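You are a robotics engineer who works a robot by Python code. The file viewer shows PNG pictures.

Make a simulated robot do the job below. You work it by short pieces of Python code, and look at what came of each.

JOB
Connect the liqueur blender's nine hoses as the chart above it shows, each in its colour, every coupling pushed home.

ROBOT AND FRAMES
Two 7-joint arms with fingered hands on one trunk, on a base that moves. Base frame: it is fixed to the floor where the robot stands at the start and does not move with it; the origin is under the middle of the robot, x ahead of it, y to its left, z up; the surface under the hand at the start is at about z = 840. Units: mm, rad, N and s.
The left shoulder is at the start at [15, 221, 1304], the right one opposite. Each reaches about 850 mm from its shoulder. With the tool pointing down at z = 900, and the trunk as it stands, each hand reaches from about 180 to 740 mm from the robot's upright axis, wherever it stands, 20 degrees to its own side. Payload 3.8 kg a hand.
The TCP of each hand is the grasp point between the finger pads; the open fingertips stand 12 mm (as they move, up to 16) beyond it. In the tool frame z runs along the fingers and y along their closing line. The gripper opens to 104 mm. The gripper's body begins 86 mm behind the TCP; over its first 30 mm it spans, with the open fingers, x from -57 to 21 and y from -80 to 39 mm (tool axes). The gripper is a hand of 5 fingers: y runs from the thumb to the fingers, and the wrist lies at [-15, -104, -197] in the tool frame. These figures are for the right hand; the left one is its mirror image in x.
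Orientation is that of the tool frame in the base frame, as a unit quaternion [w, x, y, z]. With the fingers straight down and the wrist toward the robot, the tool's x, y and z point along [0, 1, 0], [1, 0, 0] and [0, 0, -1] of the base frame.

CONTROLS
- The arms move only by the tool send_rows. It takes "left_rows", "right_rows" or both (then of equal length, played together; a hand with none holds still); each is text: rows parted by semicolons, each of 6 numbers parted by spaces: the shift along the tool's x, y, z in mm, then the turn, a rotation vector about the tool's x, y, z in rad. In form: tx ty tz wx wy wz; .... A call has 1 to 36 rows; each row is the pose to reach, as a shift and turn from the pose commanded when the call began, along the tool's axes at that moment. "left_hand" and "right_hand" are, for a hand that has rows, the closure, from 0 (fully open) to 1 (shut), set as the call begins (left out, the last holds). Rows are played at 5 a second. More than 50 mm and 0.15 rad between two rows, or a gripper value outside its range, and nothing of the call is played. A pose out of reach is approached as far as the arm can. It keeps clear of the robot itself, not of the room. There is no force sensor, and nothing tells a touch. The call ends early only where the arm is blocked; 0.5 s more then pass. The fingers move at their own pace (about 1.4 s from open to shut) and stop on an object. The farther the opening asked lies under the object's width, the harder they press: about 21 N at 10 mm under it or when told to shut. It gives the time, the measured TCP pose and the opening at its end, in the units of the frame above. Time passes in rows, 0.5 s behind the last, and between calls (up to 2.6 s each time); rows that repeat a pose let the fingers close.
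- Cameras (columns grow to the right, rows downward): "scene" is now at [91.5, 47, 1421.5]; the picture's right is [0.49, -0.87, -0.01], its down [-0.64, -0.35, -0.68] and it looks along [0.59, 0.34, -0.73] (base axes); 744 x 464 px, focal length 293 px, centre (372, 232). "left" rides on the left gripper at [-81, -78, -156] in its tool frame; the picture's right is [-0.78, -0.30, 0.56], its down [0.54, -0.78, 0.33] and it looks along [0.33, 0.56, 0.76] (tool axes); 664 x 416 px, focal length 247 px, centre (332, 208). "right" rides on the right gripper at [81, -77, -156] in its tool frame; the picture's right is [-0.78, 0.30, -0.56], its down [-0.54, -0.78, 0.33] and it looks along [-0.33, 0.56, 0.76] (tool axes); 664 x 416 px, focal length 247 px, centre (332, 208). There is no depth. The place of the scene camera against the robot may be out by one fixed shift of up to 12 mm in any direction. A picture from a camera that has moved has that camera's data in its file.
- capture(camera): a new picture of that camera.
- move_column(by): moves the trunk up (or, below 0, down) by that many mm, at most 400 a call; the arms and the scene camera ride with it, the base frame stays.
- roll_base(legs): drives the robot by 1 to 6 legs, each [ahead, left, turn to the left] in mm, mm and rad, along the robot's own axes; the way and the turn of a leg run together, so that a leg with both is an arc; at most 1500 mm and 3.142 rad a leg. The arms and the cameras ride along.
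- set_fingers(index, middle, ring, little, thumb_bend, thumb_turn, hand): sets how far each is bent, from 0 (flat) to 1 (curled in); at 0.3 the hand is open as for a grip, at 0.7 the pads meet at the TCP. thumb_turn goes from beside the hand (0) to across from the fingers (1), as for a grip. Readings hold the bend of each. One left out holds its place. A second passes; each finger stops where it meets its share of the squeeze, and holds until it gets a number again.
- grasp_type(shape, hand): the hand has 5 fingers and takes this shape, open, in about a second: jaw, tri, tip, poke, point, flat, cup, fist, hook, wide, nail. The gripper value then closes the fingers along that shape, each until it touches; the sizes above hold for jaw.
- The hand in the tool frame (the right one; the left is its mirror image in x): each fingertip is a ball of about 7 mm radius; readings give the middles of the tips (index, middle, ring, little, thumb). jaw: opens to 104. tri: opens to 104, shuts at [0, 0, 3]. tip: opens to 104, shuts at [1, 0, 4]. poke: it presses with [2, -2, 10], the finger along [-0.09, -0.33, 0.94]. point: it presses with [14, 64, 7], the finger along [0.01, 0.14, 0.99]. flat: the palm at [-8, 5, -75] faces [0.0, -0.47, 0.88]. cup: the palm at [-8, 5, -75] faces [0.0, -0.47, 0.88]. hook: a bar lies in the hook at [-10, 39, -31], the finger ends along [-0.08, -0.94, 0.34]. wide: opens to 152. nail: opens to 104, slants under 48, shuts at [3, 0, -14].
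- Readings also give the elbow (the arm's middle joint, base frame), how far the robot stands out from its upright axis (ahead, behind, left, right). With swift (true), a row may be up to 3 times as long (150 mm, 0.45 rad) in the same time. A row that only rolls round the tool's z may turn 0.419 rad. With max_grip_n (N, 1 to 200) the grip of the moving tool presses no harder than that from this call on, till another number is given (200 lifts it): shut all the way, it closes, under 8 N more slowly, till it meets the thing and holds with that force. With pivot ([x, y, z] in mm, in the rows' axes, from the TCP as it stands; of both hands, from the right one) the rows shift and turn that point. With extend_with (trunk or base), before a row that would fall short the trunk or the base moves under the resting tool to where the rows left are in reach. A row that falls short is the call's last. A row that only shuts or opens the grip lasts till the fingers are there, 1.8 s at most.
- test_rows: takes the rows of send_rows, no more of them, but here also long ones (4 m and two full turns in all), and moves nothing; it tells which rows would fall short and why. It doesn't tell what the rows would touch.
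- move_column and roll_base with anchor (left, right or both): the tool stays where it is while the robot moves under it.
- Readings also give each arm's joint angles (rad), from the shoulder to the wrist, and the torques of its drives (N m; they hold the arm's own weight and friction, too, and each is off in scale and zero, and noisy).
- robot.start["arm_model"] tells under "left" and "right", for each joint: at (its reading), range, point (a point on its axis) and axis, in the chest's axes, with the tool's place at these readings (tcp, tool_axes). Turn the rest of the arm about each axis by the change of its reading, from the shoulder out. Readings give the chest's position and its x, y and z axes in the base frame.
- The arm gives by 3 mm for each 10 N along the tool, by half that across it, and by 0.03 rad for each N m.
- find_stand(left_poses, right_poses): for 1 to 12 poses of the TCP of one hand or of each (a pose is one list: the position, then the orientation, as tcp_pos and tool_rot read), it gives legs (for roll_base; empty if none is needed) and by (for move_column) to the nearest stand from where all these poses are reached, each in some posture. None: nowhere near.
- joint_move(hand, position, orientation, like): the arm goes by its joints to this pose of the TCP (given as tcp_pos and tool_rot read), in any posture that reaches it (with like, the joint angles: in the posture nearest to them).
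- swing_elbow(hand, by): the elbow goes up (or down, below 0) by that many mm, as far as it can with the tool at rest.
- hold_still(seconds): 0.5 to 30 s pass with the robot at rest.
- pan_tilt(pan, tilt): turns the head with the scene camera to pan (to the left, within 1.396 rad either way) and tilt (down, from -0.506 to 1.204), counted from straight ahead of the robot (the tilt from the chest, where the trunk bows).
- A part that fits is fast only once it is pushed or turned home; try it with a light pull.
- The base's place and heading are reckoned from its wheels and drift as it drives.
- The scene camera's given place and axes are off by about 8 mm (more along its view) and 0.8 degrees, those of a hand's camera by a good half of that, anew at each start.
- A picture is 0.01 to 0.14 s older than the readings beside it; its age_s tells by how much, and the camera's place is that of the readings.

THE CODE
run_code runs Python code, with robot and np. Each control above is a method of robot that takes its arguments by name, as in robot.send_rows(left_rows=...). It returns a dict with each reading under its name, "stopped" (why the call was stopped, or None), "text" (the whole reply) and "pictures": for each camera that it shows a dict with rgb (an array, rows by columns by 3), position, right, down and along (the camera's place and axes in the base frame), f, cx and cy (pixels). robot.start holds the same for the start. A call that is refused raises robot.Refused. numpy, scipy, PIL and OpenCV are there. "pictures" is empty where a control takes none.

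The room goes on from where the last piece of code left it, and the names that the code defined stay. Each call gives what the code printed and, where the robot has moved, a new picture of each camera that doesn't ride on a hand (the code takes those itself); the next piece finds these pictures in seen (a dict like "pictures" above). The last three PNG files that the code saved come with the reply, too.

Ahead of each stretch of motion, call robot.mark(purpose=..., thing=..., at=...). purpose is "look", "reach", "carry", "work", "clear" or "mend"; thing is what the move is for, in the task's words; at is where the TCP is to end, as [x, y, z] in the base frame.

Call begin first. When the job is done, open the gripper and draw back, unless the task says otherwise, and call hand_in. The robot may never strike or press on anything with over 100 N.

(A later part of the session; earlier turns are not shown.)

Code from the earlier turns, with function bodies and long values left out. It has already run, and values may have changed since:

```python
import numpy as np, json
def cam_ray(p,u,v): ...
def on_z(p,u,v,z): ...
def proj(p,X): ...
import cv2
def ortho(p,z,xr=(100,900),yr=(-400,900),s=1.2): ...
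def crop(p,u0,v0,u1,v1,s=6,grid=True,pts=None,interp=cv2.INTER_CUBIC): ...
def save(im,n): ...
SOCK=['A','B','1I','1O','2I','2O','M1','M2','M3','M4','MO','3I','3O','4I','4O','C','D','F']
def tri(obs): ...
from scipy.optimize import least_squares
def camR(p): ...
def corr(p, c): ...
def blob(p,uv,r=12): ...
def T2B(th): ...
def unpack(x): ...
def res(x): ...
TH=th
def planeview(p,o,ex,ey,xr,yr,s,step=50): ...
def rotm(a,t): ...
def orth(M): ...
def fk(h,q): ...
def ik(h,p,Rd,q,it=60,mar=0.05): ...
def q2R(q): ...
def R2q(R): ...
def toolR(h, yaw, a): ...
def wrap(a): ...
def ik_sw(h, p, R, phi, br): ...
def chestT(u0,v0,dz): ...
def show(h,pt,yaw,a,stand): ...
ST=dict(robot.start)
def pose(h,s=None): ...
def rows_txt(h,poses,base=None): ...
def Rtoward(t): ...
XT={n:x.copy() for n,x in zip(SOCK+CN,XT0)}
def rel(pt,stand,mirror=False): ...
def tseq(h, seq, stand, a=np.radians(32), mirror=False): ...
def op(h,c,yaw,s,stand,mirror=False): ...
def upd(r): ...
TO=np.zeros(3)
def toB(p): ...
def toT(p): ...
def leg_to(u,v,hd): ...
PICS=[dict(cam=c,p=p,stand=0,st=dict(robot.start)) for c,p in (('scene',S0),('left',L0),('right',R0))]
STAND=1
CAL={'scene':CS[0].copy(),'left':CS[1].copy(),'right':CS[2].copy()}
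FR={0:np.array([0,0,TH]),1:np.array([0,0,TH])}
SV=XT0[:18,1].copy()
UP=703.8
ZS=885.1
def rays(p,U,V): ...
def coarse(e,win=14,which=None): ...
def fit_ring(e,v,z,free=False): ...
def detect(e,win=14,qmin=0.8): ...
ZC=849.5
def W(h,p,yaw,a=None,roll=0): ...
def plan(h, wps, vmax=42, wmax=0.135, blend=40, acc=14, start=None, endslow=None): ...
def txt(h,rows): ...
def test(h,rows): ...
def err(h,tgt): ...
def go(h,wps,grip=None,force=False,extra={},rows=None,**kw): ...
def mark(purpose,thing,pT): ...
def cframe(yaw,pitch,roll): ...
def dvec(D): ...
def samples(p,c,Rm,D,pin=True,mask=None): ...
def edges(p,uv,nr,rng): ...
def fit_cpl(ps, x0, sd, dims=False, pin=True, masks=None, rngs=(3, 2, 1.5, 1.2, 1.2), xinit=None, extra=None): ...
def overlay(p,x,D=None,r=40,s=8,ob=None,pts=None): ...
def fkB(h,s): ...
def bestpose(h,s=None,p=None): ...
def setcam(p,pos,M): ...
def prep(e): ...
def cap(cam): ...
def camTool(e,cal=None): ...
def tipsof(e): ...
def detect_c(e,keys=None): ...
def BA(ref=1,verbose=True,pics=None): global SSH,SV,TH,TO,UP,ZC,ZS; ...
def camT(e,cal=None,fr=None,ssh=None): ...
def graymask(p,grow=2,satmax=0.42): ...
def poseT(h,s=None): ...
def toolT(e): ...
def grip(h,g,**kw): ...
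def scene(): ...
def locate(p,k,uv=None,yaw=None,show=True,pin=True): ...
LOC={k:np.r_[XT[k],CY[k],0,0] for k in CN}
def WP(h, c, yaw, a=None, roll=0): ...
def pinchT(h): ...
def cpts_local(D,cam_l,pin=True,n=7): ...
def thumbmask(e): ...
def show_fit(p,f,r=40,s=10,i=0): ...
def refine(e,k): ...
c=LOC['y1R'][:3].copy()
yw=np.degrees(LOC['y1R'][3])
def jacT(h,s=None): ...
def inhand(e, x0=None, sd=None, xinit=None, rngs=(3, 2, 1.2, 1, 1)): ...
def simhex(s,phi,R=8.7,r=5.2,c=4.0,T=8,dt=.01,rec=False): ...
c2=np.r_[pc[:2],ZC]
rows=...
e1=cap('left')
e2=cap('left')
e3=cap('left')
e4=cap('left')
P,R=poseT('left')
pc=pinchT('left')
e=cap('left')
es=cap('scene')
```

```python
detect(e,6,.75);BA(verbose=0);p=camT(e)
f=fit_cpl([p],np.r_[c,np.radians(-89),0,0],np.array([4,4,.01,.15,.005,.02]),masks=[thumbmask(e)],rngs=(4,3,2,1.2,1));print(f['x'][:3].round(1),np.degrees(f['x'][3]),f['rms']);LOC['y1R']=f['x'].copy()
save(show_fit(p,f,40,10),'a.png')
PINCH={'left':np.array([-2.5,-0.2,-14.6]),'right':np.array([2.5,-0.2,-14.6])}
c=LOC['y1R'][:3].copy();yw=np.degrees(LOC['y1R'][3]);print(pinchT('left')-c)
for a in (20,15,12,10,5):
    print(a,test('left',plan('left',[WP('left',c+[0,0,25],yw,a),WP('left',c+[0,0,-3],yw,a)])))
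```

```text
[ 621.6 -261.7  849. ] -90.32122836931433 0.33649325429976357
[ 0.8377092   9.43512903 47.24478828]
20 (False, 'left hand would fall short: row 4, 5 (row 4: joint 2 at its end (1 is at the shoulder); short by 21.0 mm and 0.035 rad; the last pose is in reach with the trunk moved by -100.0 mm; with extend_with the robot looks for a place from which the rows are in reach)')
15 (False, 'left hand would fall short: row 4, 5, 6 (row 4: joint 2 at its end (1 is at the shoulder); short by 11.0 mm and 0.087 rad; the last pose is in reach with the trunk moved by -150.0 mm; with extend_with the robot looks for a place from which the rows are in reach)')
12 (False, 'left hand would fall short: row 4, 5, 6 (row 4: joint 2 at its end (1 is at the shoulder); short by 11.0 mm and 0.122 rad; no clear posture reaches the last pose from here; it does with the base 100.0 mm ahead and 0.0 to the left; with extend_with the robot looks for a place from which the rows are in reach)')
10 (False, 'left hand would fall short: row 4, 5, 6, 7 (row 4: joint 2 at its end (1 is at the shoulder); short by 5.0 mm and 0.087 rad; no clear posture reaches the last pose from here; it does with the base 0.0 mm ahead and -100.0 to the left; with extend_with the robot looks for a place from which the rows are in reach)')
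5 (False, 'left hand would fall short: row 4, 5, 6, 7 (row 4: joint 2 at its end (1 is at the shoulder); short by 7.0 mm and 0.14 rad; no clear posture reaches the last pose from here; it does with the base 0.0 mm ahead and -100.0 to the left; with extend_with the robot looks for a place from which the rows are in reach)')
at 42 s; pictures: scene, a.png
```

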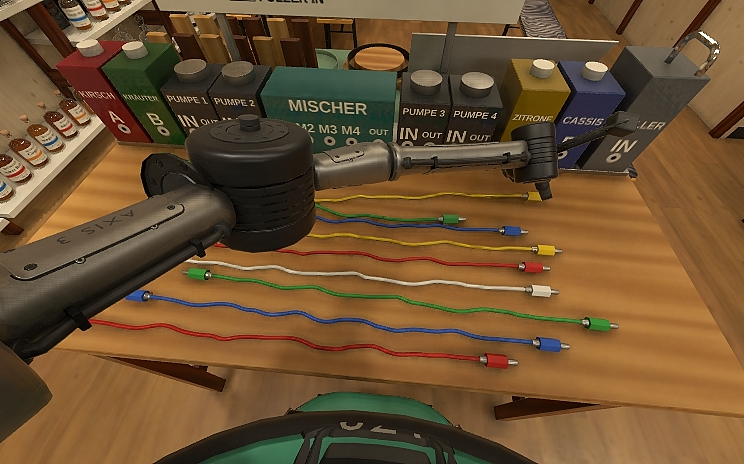

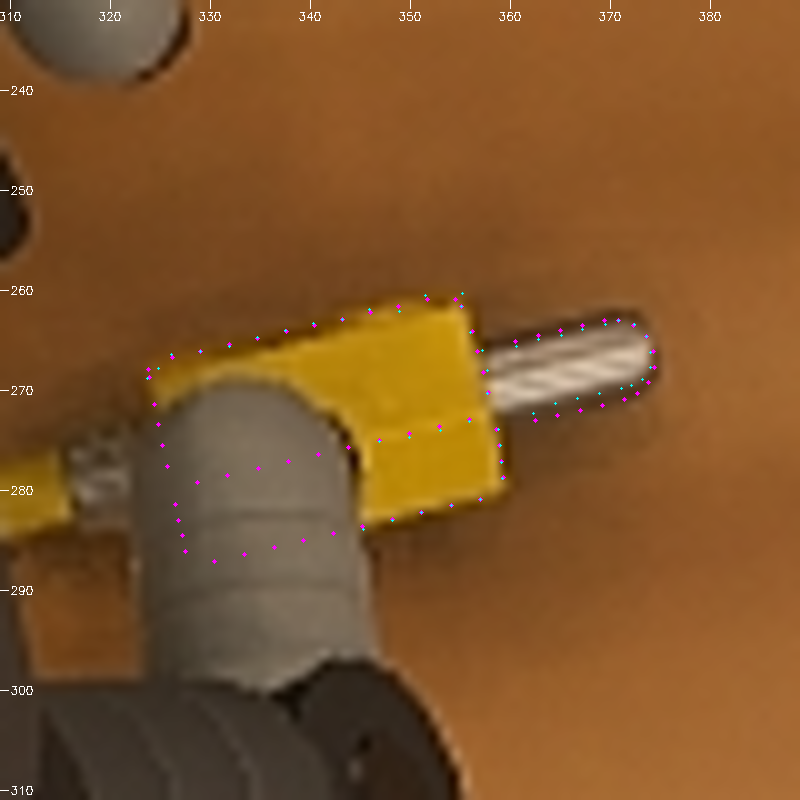

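```python
p=camT(PICS[6]);save(crop(PICS[6]['p'],80,340,640,464,3),'a.png')
for n,q,z in [('leg R foot',(496,418),0),('leg R foot2',(497,406),0),('leg L foot',(222,390),0),('leg L foot2',(225,380),0)]:print(n,on_z(p,*q,z).round())
for z in (250,350,600,700):print(z,[on_z(p,*q,z).round()[:2] for q in((292,408),(330,393),(400,396),(450,420))])
A0=np.radians(15)
def asB(h,w): return [float(x) for x in toB(w[0])]+R2q(T2B(TH)@w[1])
r=robot.find_stand(left_poses=[asB('left',WP('left',c,yw)),asB('left',WP('left',XT['M2']-[18,0,0],0))]);print(r['text'])
def feas(h,w,stand,phis=(30,50,70,90,110,130),brs=(-1,1)):
    # stand: u,v,heading(deg),chest z; best joint margin, wrist distance
    dz=1304-stand[3];bow=0.019+dz*0.00066;A=T2B(np.radians(stand[2]))@rotm([0,1,0],bow);cp=np.array([stand[0],stand[1],0])+T2B(np.radians(stand[2]))@[-22+0.19*dz,0,stand[3]]
    best={}
    for br in brs:
        L=[(r[2],ph,r[0],r[3],(A@r[1]+cp)) for ph in phis for r in[ik_sw(h,A.T@(w[0]-cp),A.T@w[1],np.radians(ph),br)] if r is not None]
        if not L:return 'far'
        b=max(L,key=lambda t:t[0]);best[br]='m%.2f phi%d q2=%.2f d%d'%(b[0],b[1],b[2][1],b[3])
    return best
for st_ in [(80,25,0,1203),(80,-60,0,1203),(80,-40,-10,1203),(90,-10,-12,1203)]:
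    print(st_,feas('left',WP('left',c,yw),st_),feas('left',WP('left',XT['M2']-[18,0,0],0),st_))
```

```text
leg R foot [ 296. -430.    0.]
leg R foot2 [ 335. -440.    0.]
leg L foot [296. 621.   0.]
leg L foot2 [331. 623.   0.]
250 [array([249., 276.]), array([299., 167.]), array([310., -52.]), array([ 260., -203.])]
350 [array([244., 252.]), array([289., 154.]), array([299., -44.]), array([ 254., -181.])]
600 [array([232., 193.]), array([265., 121.]), array([273., -24.]), array([ 239., -125.])]
700 [array([227., 170.]), array([256., 108.]), array([262., -16.]), array([ 234., -102.])]
legs: [[75.0, -75.0, 0.0]]
by: -100.0
(80, 25, 0, 1203) far {-1: 'm0.37 phi110 q2=0.34 d542', 1: 'm0.44 phi110 q2=0.34 d542'}
(80, -60, 0, 1203) {-1: 'm0.27 phi70 q2=-0.13 d566', 1: 'm0.27 phi90 q2=-0.14 d566'} {-1: 'm0.44 phi110 q2=0.54 d527', 1: 'm0.51 phi110 q2=0.54 d527'}
(80, -40, -10, 1203) {-1: 'm0.45 phi70 q2=0.05 d547', 1: 'm0.39 phi110 q2=-0.01 d547'} {-1: 'm0.32 phi110 q2=0.78 d492', 1: 'm0.47 phi110 q2=0.78 d492'}
(90, -10, -12, 1203) {-1: 'm0.39 phi70 q2=-0.01 d554', 1: 'm0.38 phi90 q2=-0.01 d554'} {-1: 'm0.25 phi110 q2=0.78 d480', 1: 'm0.43 phi110 q2=0.78 d480'}
at 42 s; pictures: scene, a.png
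```

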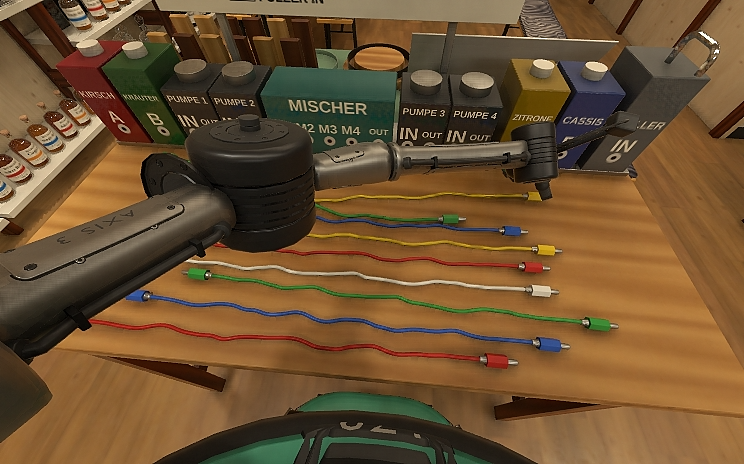

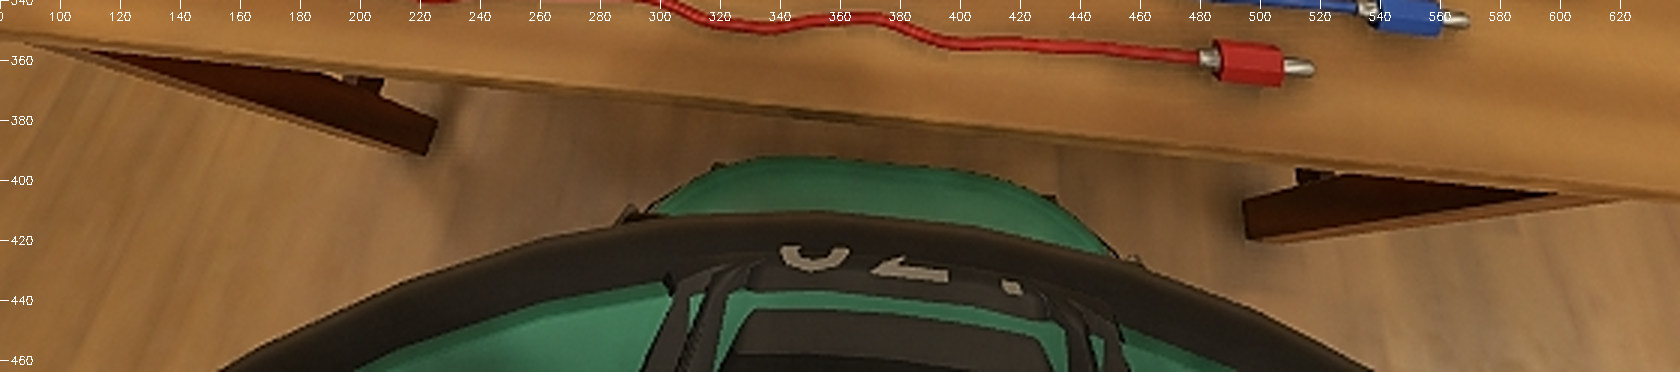

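```python
def SP(e): return np.array([.7]*3+[.0015]*3 if e['cam']=='scene' else [.55]*3+[.0011]*3)
def sockres(e,d,fr=None):
    if not e.get('sock'):return np.zeros(0)
    p=camT(e,{e['cam']:CAL[e['cam']]+d},fr);ii=list(e['sock'])
    return (proj(p,np.stack([np.full(len(ii),UP),SV[ii],np.full(len(ii),ZS)],1))-np.array([e['sock'][i] for i in ii])).ravel()/0.08
def fitpic(e,win=6,quiet=False):
    detect(e,win,.75)
    if e['sock']:
        s=least_squares(lambda d:np.r_[sockres(e,d),d/SP(e)],np.zeros(6),loss='soft_l1',f_scale=2.5,x_scale=SP(e));e['dp']=s.x
        if not quiet:print(' ',e['cam'],'sockets',[SOCK[i] for i in e['sock']],'rms',round(.08*np.sqrt(np.mean(s.fun[:-6]**2)),2),'dp',s.x[:3].round(1),(s.x[3:]*1e3).round(1))
    elif not quiet:print('  no sockets')
    return e
def reloc(es,win=18):
    global TH,TO
    for e in es:e.pop('dp',None);detect(e,win,.75)
    es=[e for e in es if e['sock']];f0=FR[STAND].copy()
    def rs(x):
        fr={STAND:x[:3]};return np.concatenate([np.r_[sockres(e,d,fr),d/SP(e)] for e,d in zip(es,x[3:].reshape(-1,6))]+[(x[:3]-f0)/[15,15,.02]])
    s=least_squares(rs,np.r_[f0,np.zeros(6*len(es))],x_scale='jac');s=least_squares(rs,s.x,loss='soft_l1',f_scale=2.5,x_scale='jac')
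    FR[STAND]=s.x[:3];TH=FR[STAND][2];TO=np.r_[FR[STAND][:2],0]
    for e,d in zip(es,s.x[3:].reshape(-1,6)):e['dp']=d;print(' ',e['cam'],len(e['sock']),'rms',round(.08*np.sqrt(np.mean(sockres(e,d)**2)),2),d[:3].round(1),(d[3:]*1e3).round(1))
    x,y,hd=ST['robot x, y, heading'];print('frame shift',(FR[STAND]-f0).round(4),'robot at',toT([x,y,0])[:2].round(),round(np.degrees(hd-TH),1))
def drive(u,v,hd=0,anchor=None,cams=('scene','left','right')):
    global STAND
    kw={'anchor':anchor} if anchor else {}
    r=upd(robot.roll_base(legs=[leg_to(u,v,np.radians(hd))],**kw));FR[STAND+1]=FR[STAND].copy();STAND+=1
    es=[cap(c) for c in cams];reloc(es);return es
mark('mend','yellow hose coupling',c)
es=drive(80,-65,0,anchor='left');print(ST['clock'],pinchT('left')-c,ST['left_joint angles'],ST['stands out'])
def thumbmask(e):
    h=e['cam'];t=proj(camTool(e),tipsof(e)[1]);sg=1 if h=='left' else -1;m=np.zeros((416,664),np.uint8)
    L=[(0,0,13),(1,12,14),(2,24,15),(-58,14,44)] if e['st'][h+'_shape']=='nail' else [(0,-1,12),(-10,6,14),(-22,8,16),(-70,1,45)]
    for dx,dy,r in L:cv2.circle(m,(int(round(t[0]+sg*dx)),int(round(t[1]+dy))),r,1,-1)
    return m>0
save(refine(es[1],'y1R'),'a.png')
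```

```text
scene 2 rms 0.02 [-0.1  0.1 -0.1] [-0.4  0.1 -0.1]
  left 4 rms 0.01 [-0.1 -0.1 -0.1] [ 0.2  0.3 -0.6]
  right 10 rms 0.04 [-0.1  0.2  0.5] [ 0.1 -0.7  0.6]
frame shift [ 0.2527  1.4125 -0.0019] robot at [ 83. -68.] -0.2
44.8 [ 0.55402563  7.44018935 47.29511566] [1.319, 0.093, -1.625, 1.356, 0.545, -0.897, 1.874] [672.0, 385.0, 322.0, 343.0]
y1R moved by [-0.1  0.1 -0. ] yaw -89.7 rms 0.32
at 45 s; pictures: scene, a.png
```

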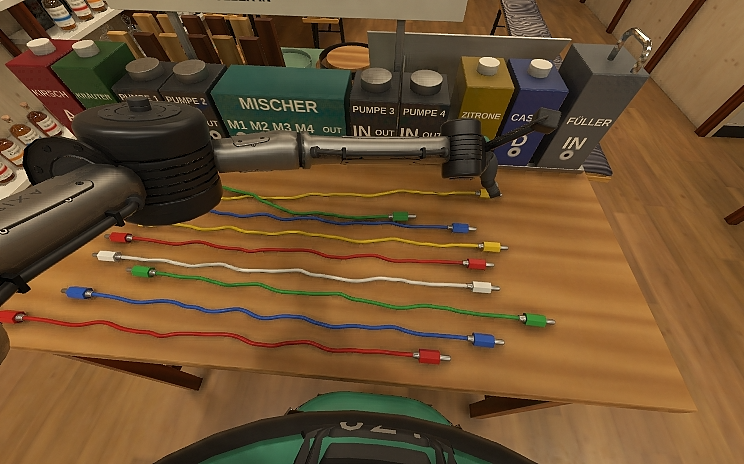

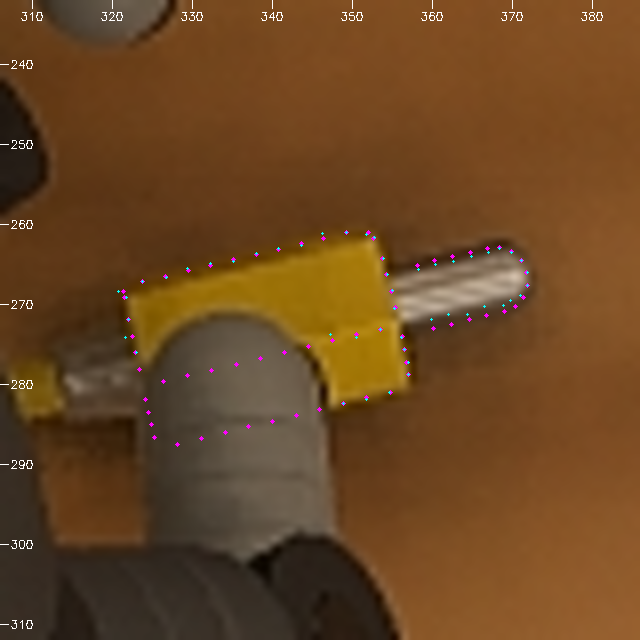

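```python
print(ST['left_fingertips'],ST['left_width'])
def Pdir(yaw): return np.array([np.cos(np.radians(yaw)),np.sin(np.radians(yaw)),0])
c=LOC['y1R'][:3].copy();yw=np.degrees(LOC['y1R'][3]);g=c-3.5*Pdir(yw)
go('left',[WP('left',g+[0,0,22],yw,roll=-1),WP('left',g+[0,0,-2.5],yw,roll=-1)],vmax=25,acc=8,blend=10,endslow=(8,5))
e1=fitpic(cap('left'));print((pinchT('left')-g).round(1),ST['left_joint torques'],ST['left_fingertips'])
save(overlay(camT(e1),LOC['y1R'],None,55,9),'a.png')
```

```text
[[-1.7, 21.6, -13.6], [7.9, -3.0, -47.2], [24.7, -6.6, -54.9], [37.6, -8.2, -61.0], [-1.4, -22.9, -14.2]] 28.8
left 7 rows; err [0.  0.7 2.3] [-0.03 -0.13  0.06] width 28.9 q [ 1.25 -0.08 -1.61  1.12  0.56 -1.02  1.57] elbow [ 383.  101. 1089.]
  left sockets ['3O', '4I', '4O', 'C', 'D'] rms 0.04 dp [-0.  -0.3  0.6] [0.4 0.5 0.7]
[ 0.1  0.6 -0.6] [16.38, -1.94, 4.14, 3.03, -0.78, 0.12, -0.17] [[-1.7, 21.6, -13.6], [7.9, -3.0, -47.2], [24.7, -6.6, -54.9], [37.6, -8.2, -61.0], [-1.4, -22.9, -14.2]]
at 47 s; pictures: scene, a.png
```

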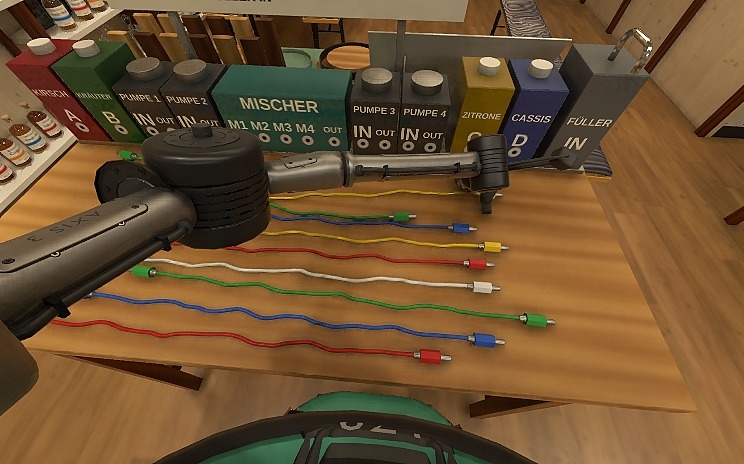

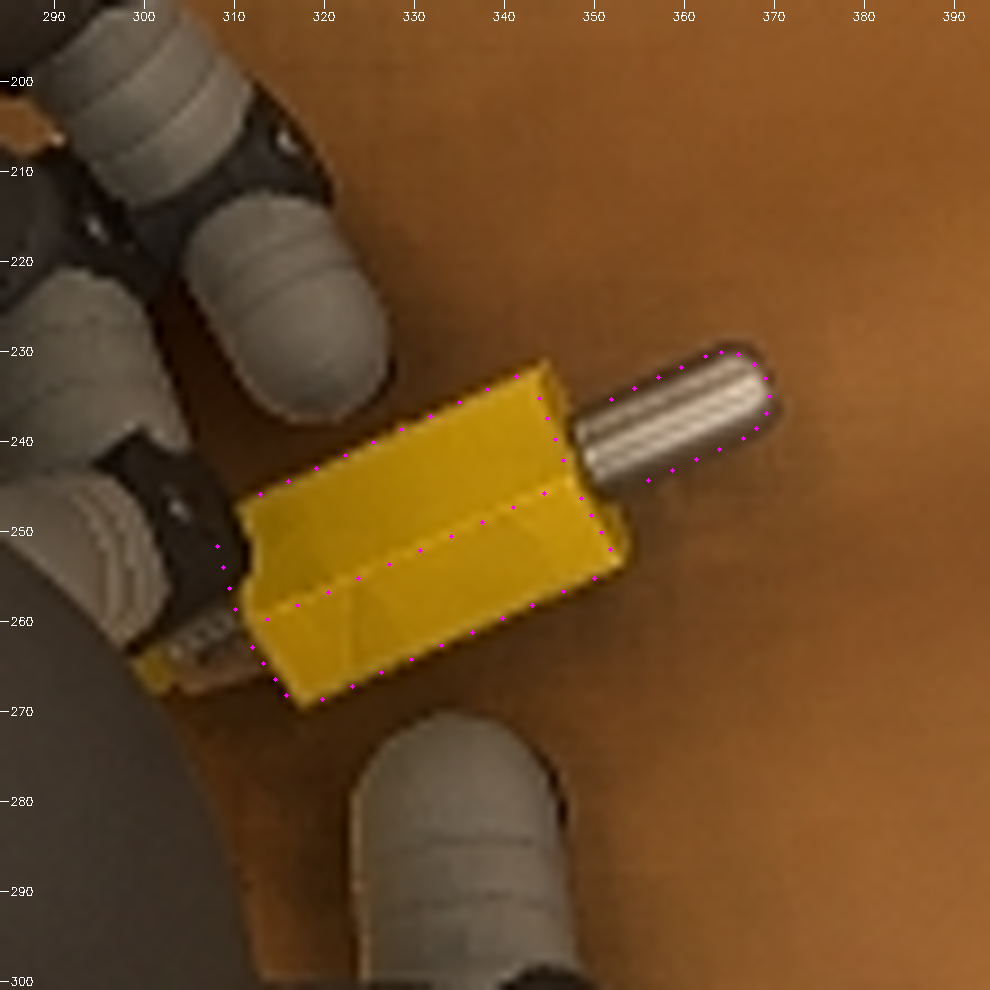

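```python
grip('left',1.0,max_grip_n=5);e2=cap('left');print(ST['clock'],(pinchT('left')-g).round(1),ST['left_joint torques'])
save(np.concatenate([crop(x['p'],295,210,380,300,10) for x in(e1,e2)],1),'a.png')
```

```text
width 13.6 tips [-4.4, 13.0, -12.5] [-3.0, -16.2, -15.8] [0.73, 0.97, 0.99, 1.0, 0.5, 1.0]
48.1 [ 0.5  0.8 -1.1] [17.67, -1.79, 4.69, 3.27, -0.97, 0.08, -0.18]
at 48 s; pictures: scene, a.png
```

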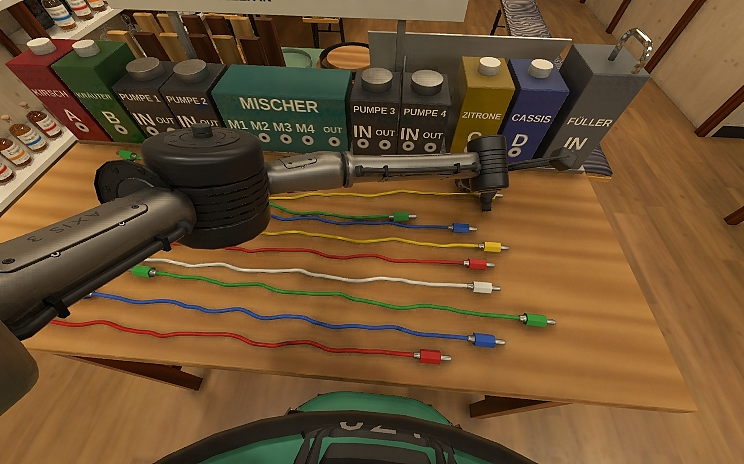

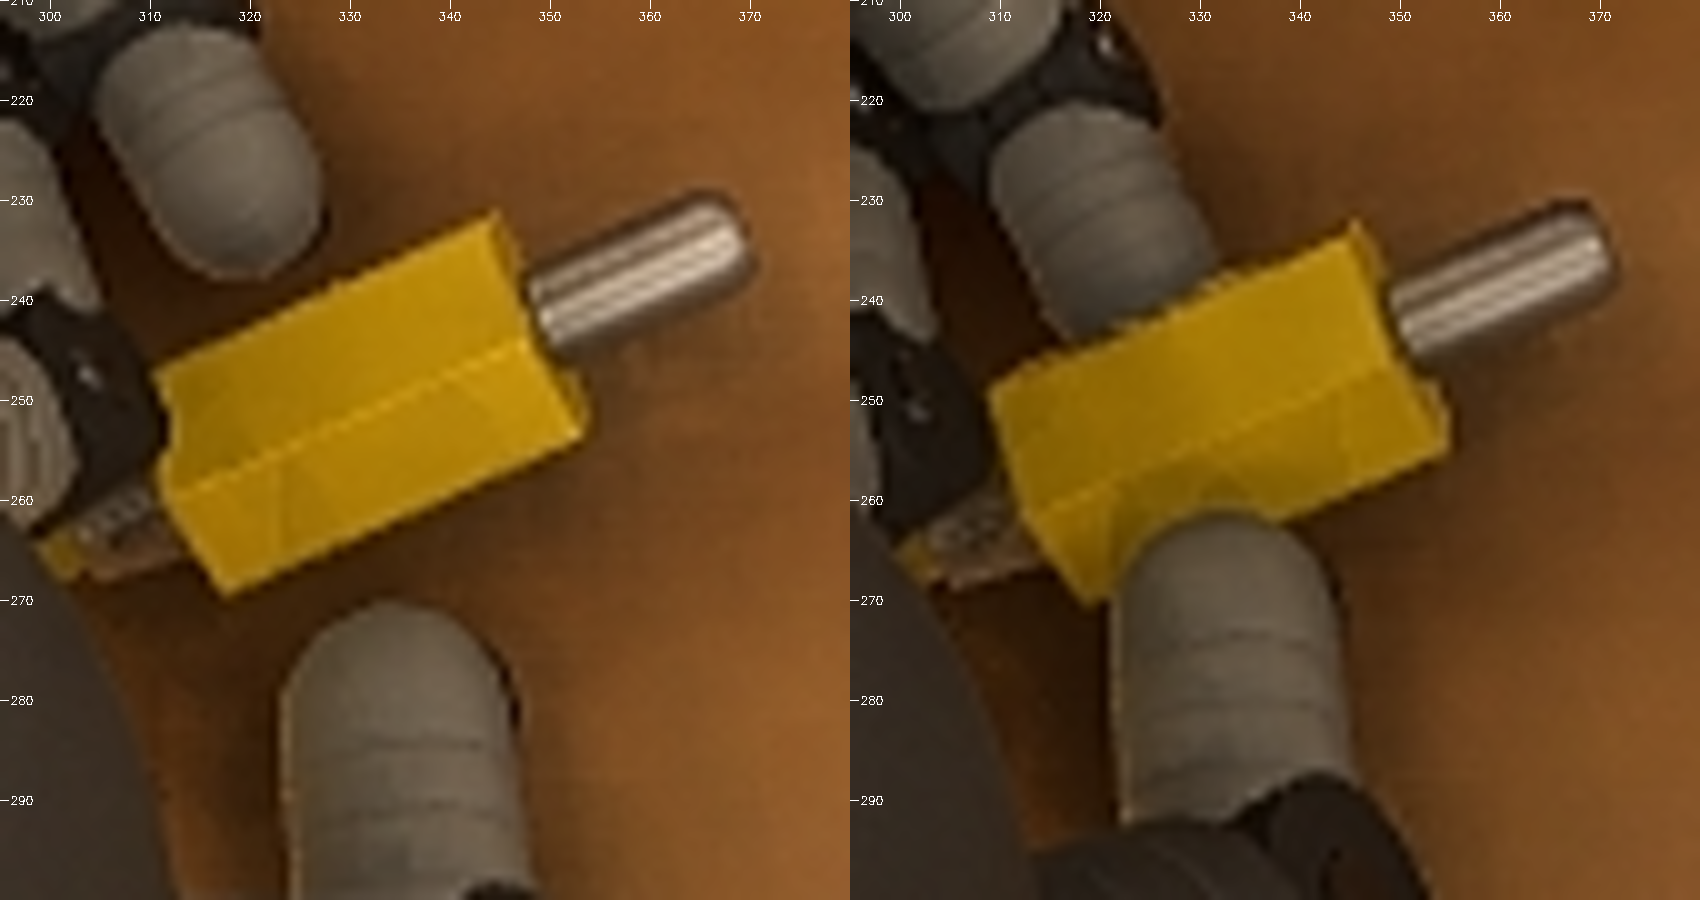

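```python
mark('carry','yellow hose to M2',XT['M2']-[18,0,0])
P,R=poseT('left')
go('left',None,rows=[(P+[0,0,z],R) for z in(6,14,22,28)])
e3=cap('left');print(ST['clock'],(pinchT('left')-g).round(1),ST['left_fingertips'][0],ST['left_fingertips'][4],ST['left_bend'])
save(np.concatenate([crop(x['p'],295,210,380,300,10) for x in(e2,e3)],1),'a.png')
```

```text
left 4 rows; err [-2.1 -0.4 -2.1] [-0.09 -0.05  0.04] width 13.8 q [ 1.29 -0.06 -1.57  1.18  0.58 -1.08  1.56] elbow [ 386.  107. 1092.]
49.9 [-1.6  0.3 24.7] [-4.8, 12.6, -13.5] [-2.9, -15.7, -15.7] [0.74, 0.98, 0.99, 1.0, 0.5, 1.0]
at 50 s; pictures: scene, a.png
```

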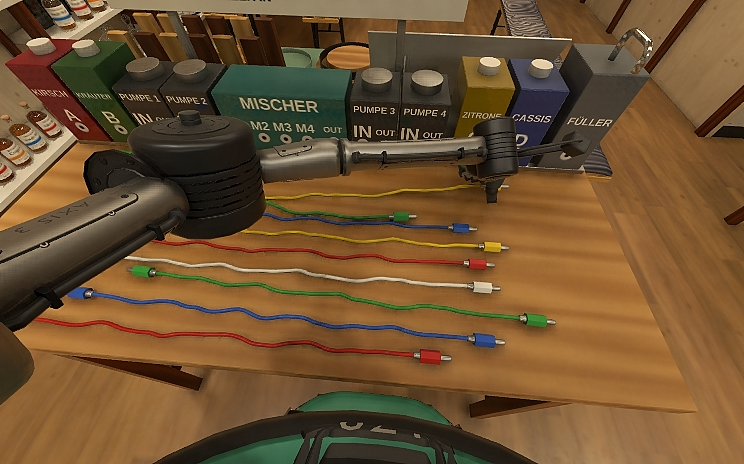

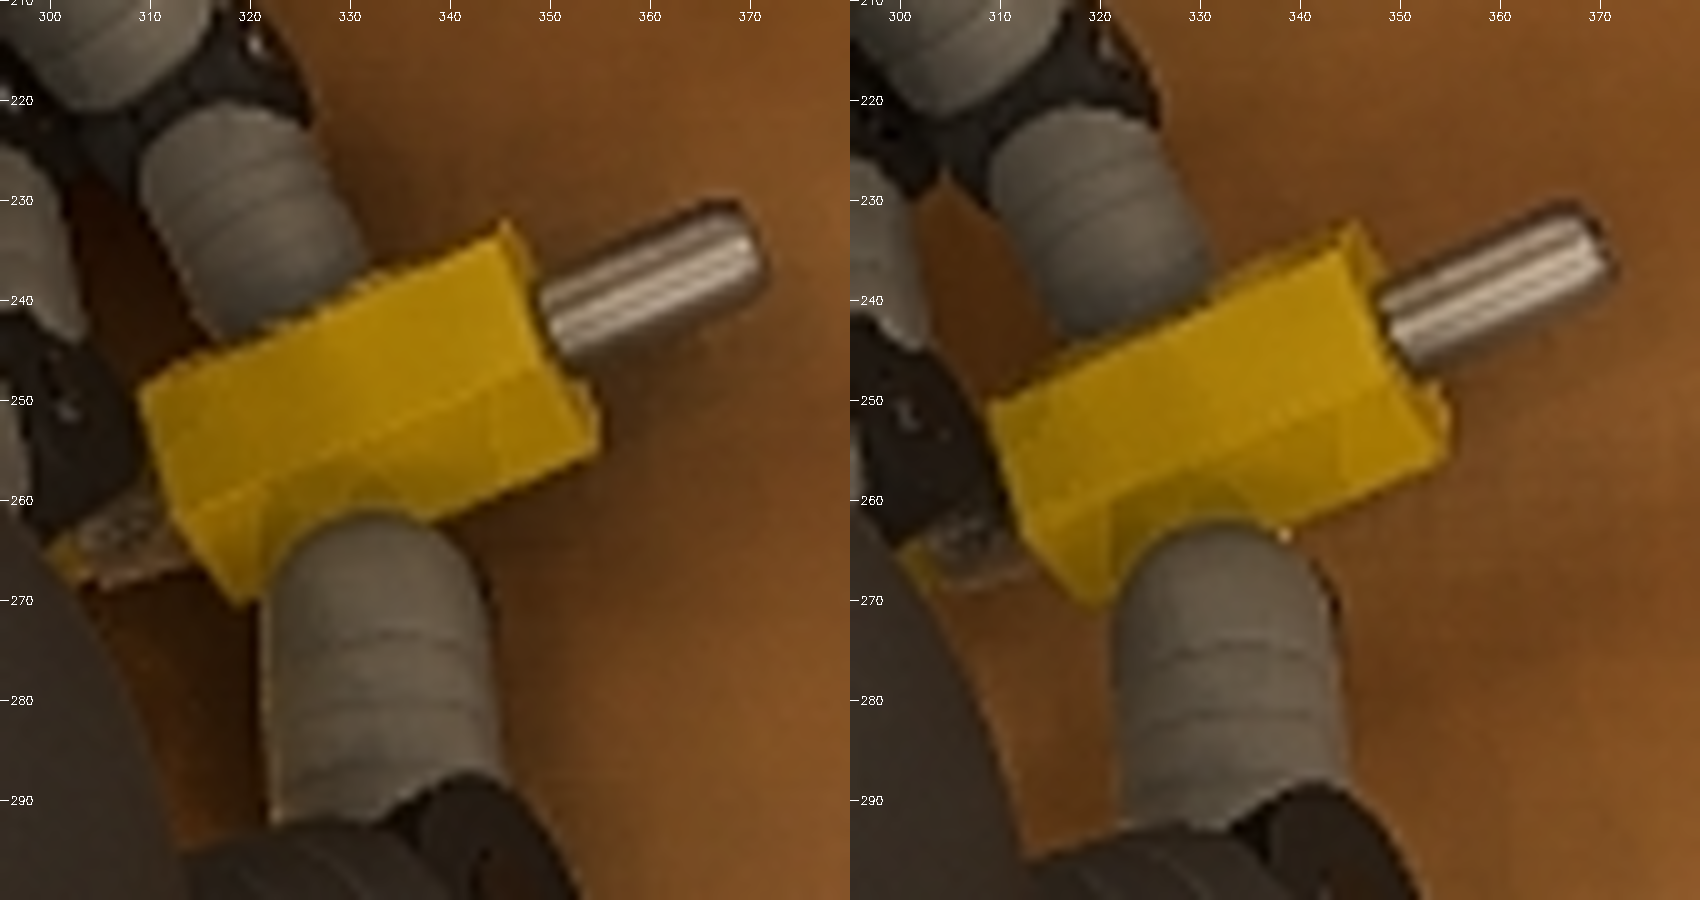

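```python
go('left',[WP('left',g+[0,10,60],yw+4),WP('left',[622,-130,925],-60),WP('left',[625,-20,925],-35)],vmax=25,acc=8)
e4=fitpic(cap('left'));print(ST['clock'],ST['left_fingertips'][0],ST['left_fingertips'][4],ST['left_bend'])
save(np.concatenate([crop(x['p'],295,210,380,300,10) for x in(e3,e4)],1),'a.png')
```

```text
left 14 rows; err [ 1.2 -0.9  1.3] [0.19 0.08 0.01] width 13.9 q [ 1.29  0.37 -1.44  1.64  0.56 -1.78  2.21] elbow [ 383.  233. 1101.]
  left sockets ['M1', 'M2', 'M3', 'M4', 'MO', '3I', '3O', '4I', '4O'] rms 0.04 dp [ 0.1 -0.6  1.2] [ 0.7 -0.2  0. ]
53.2 [-2.4, 13.0, -14.1] [-3.6, -15.8, -15.3] [0.73, 0.98, 0.99, 1.0, 0.5, 1.0]
at 53 s; pictures: scene, a.png
```

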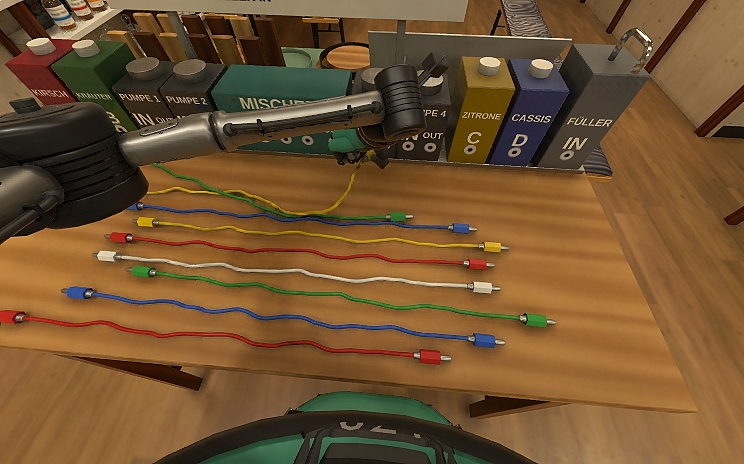

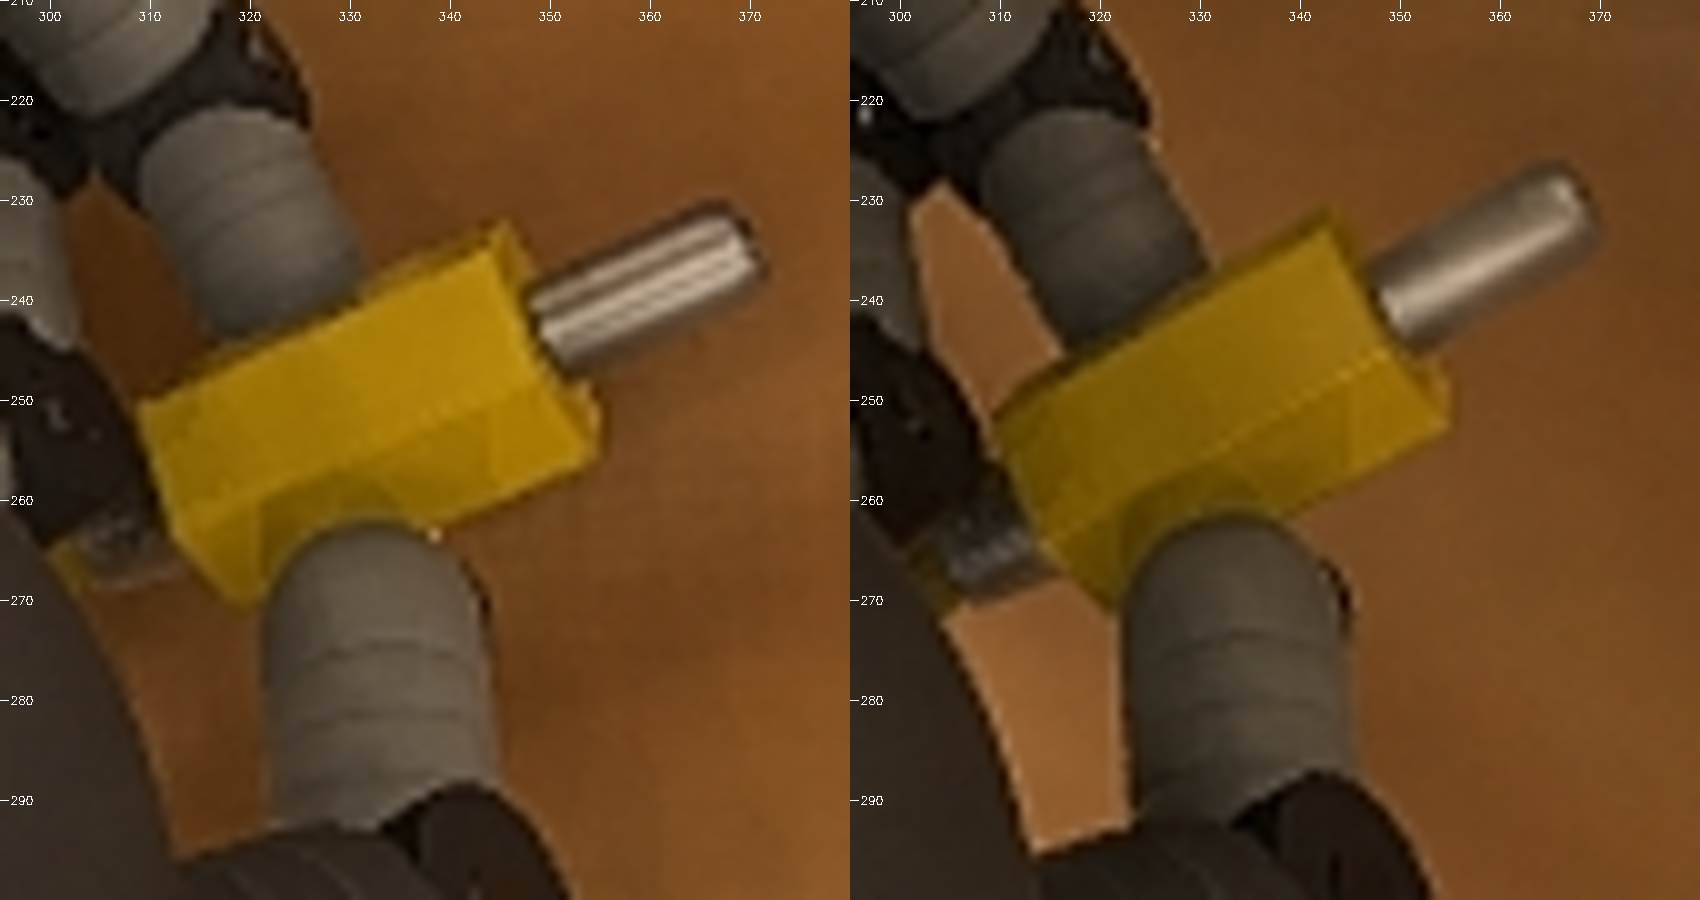

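```python
es=fitpic(cap('scene'),8);er=fitpic(cap('right'),8)
def topview(e,s=1.25): return planeview(camT(e),[0,0,ZC-4],[0,1,0],[1,0,0],(720,-520),(720,240),s)
save(np.concatenate([topview(es),topview(er)],0),'a.png');save(topview(e4),'b.png');save(crop(es['p'],60,120,440,260,4.5),'c.png')
```

```text
scene sockets ['M4', '4I', '4O', 'C', 'D', 'F'] rms 0.03 dp [-0.2  0.1 -0. ] [-0.4  0.2  0.1]
  right sockets ['M1', 'M2', 'M3', 'M4', 'MO', '3I', '3O', '4I', '4O', 'C'] rms 0.03 dp [-0.3  0.4  0.6] [-0.8 -0.3  0.7]
at 53 s; pictures: a.png, b.png, c.png
```

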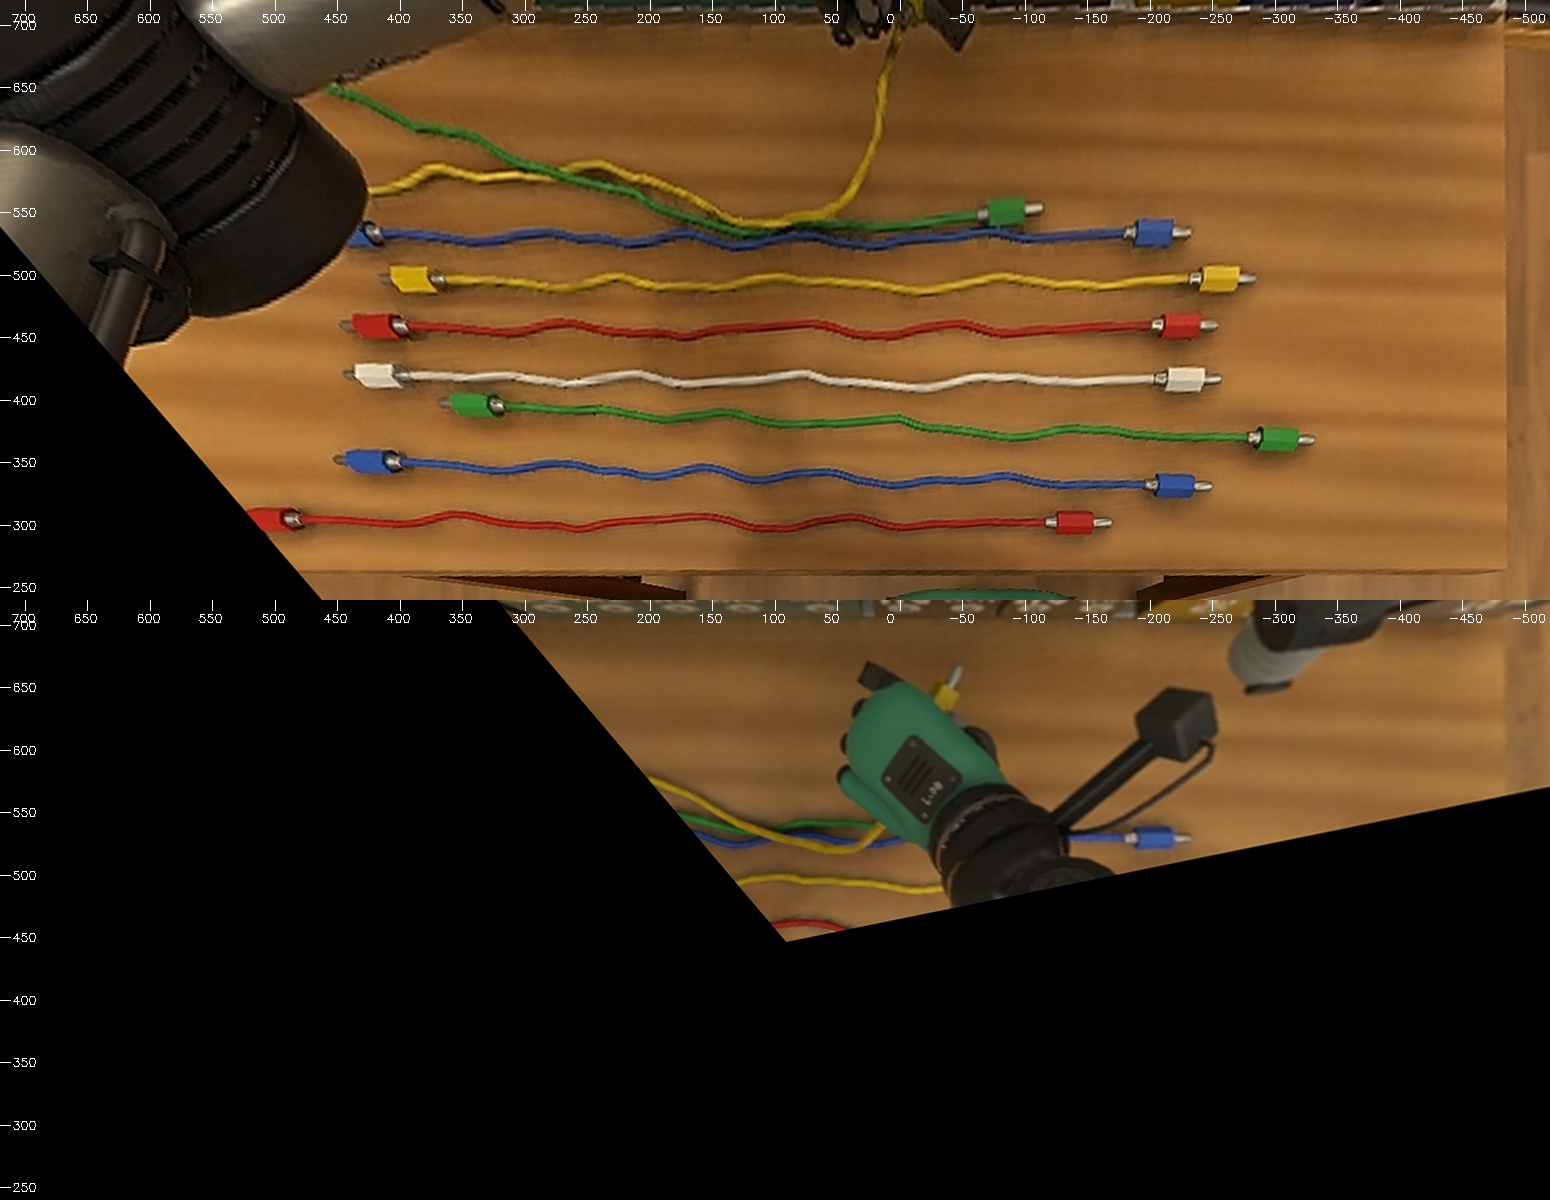

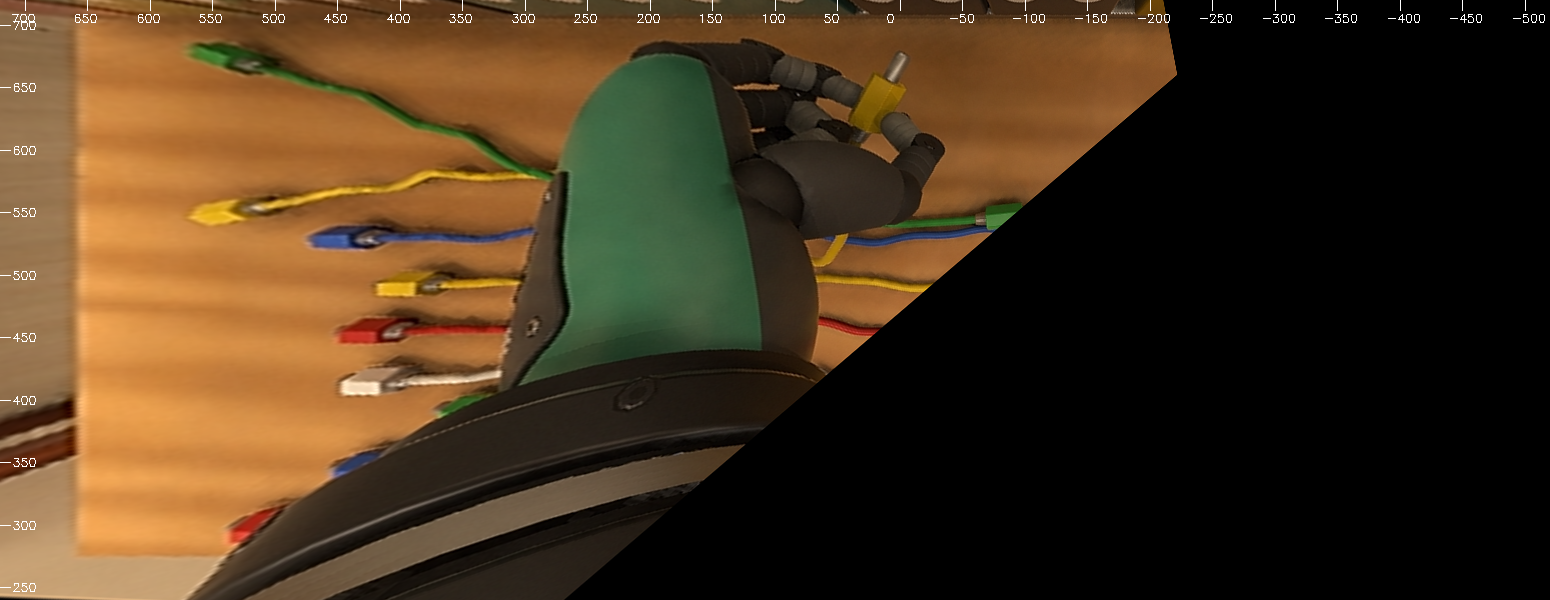

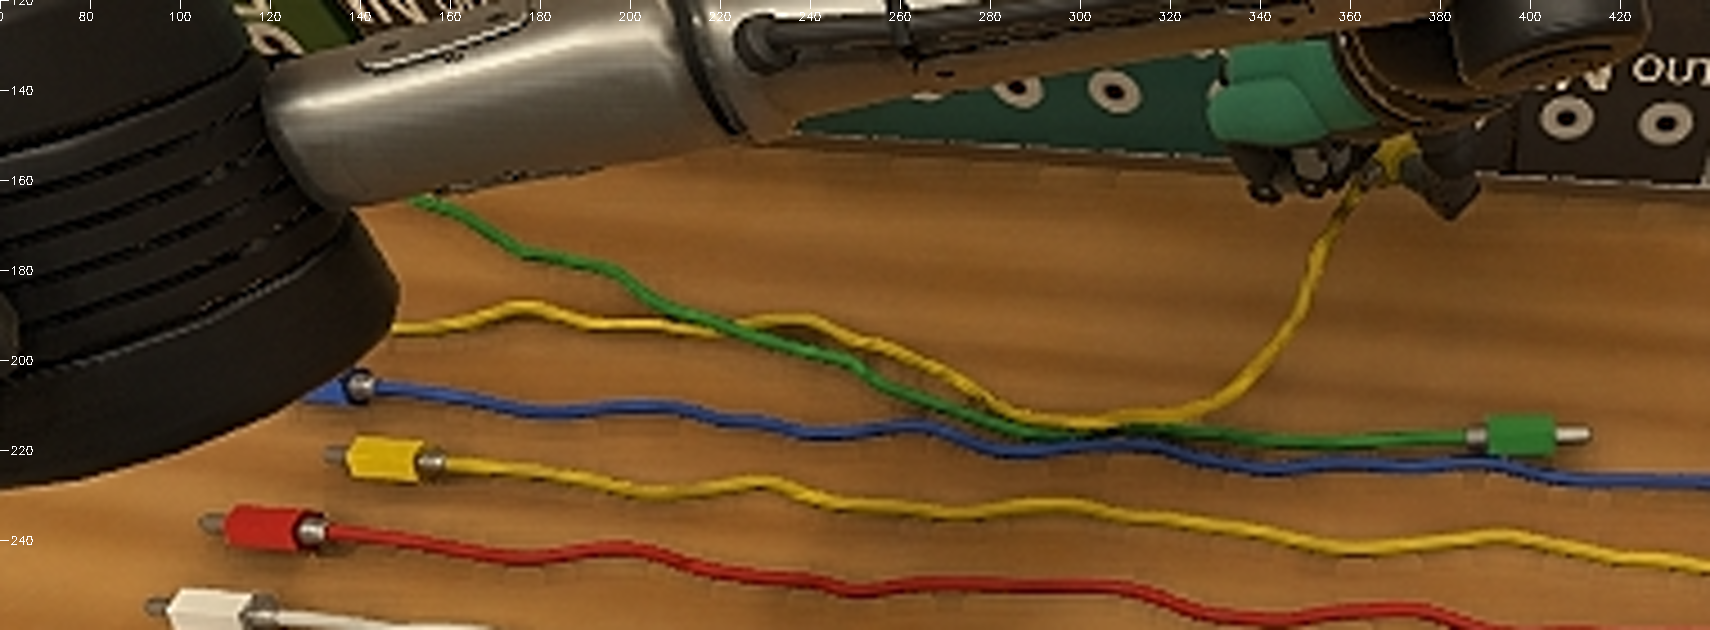

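```python
PINCH={'left':np.array([-3.3,-1.4,-14.6]),'right':np.array([3.3,-1.4,-14.6])}
S=XT['3O'];print(S)
for st_ in [(83,-68,0,1203),(83,-120,0,1203),(83,-160,0,1203),(95,-120,-8,1203)]:
    print(st_,feas('left',WP('left',S-[14,0,0],-5),st_))
print(test('left',plan('left',[WP('left',S-[60,0,0],-5),WP('left',S-[12,0,0],-5)])))
ims=[]
for x in (e2,e3,e4):
    f=inhand(x,x0=np.array([3.5,0,0,0,0,0]));ims.append(show_fit(f['p'],f,40,8))
save(np.concatenate(ims,1),'b.png')
```

```text
[704.73018491 -48.29627384 889.24752583]
(83, -68, 0, 1203) {-1: 'm0.29 phi90 q2=-0.11 d596', 1: 'm0.29 phi90 q2=-0.11 d596'}
(83, -120, 0, 1203) {-1: 'm0.39 phi110 q2=0.05 d571', 1: 'm0.41 phi110 q2=0.05 d571'}
(83, -160, 0, 1203) {-1: 'm0.38 phi110 q2=0.17 d555', 1: 'm0.43 phi110 q2=0.17 d555'}
(95, -120, -8, 1203) {-1: 'm0.24 phi110 q2=0.30 d532', 1: 'm0.36 phi110 q2=0.30 d532'}
(True, 'every row is in reach')
in hand [ 4.2 -1.1  2.7] yaw pitch roll [ 3.3 -7.7 40.9] rms 0.26 61 sd [0.1 0.2 0.5] [0.4 0.8 1.5]
in hand [ 3.7 -2.1  3.5] yaw pitch roll [ 4.9 -9.5  6.6] rms 0.29 59 sd [0.1 0.3 0.6] [0.5 0.9 0.6]
in hand [4.1 0.2 0.3] yaw pitch roll [ 7.4 -2.2 10.9] rms 0.3 61 sd [0.1 0.3 0.5] [0.5 0.8 0.6]
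at 53 s; pictures: scene, b.png
```

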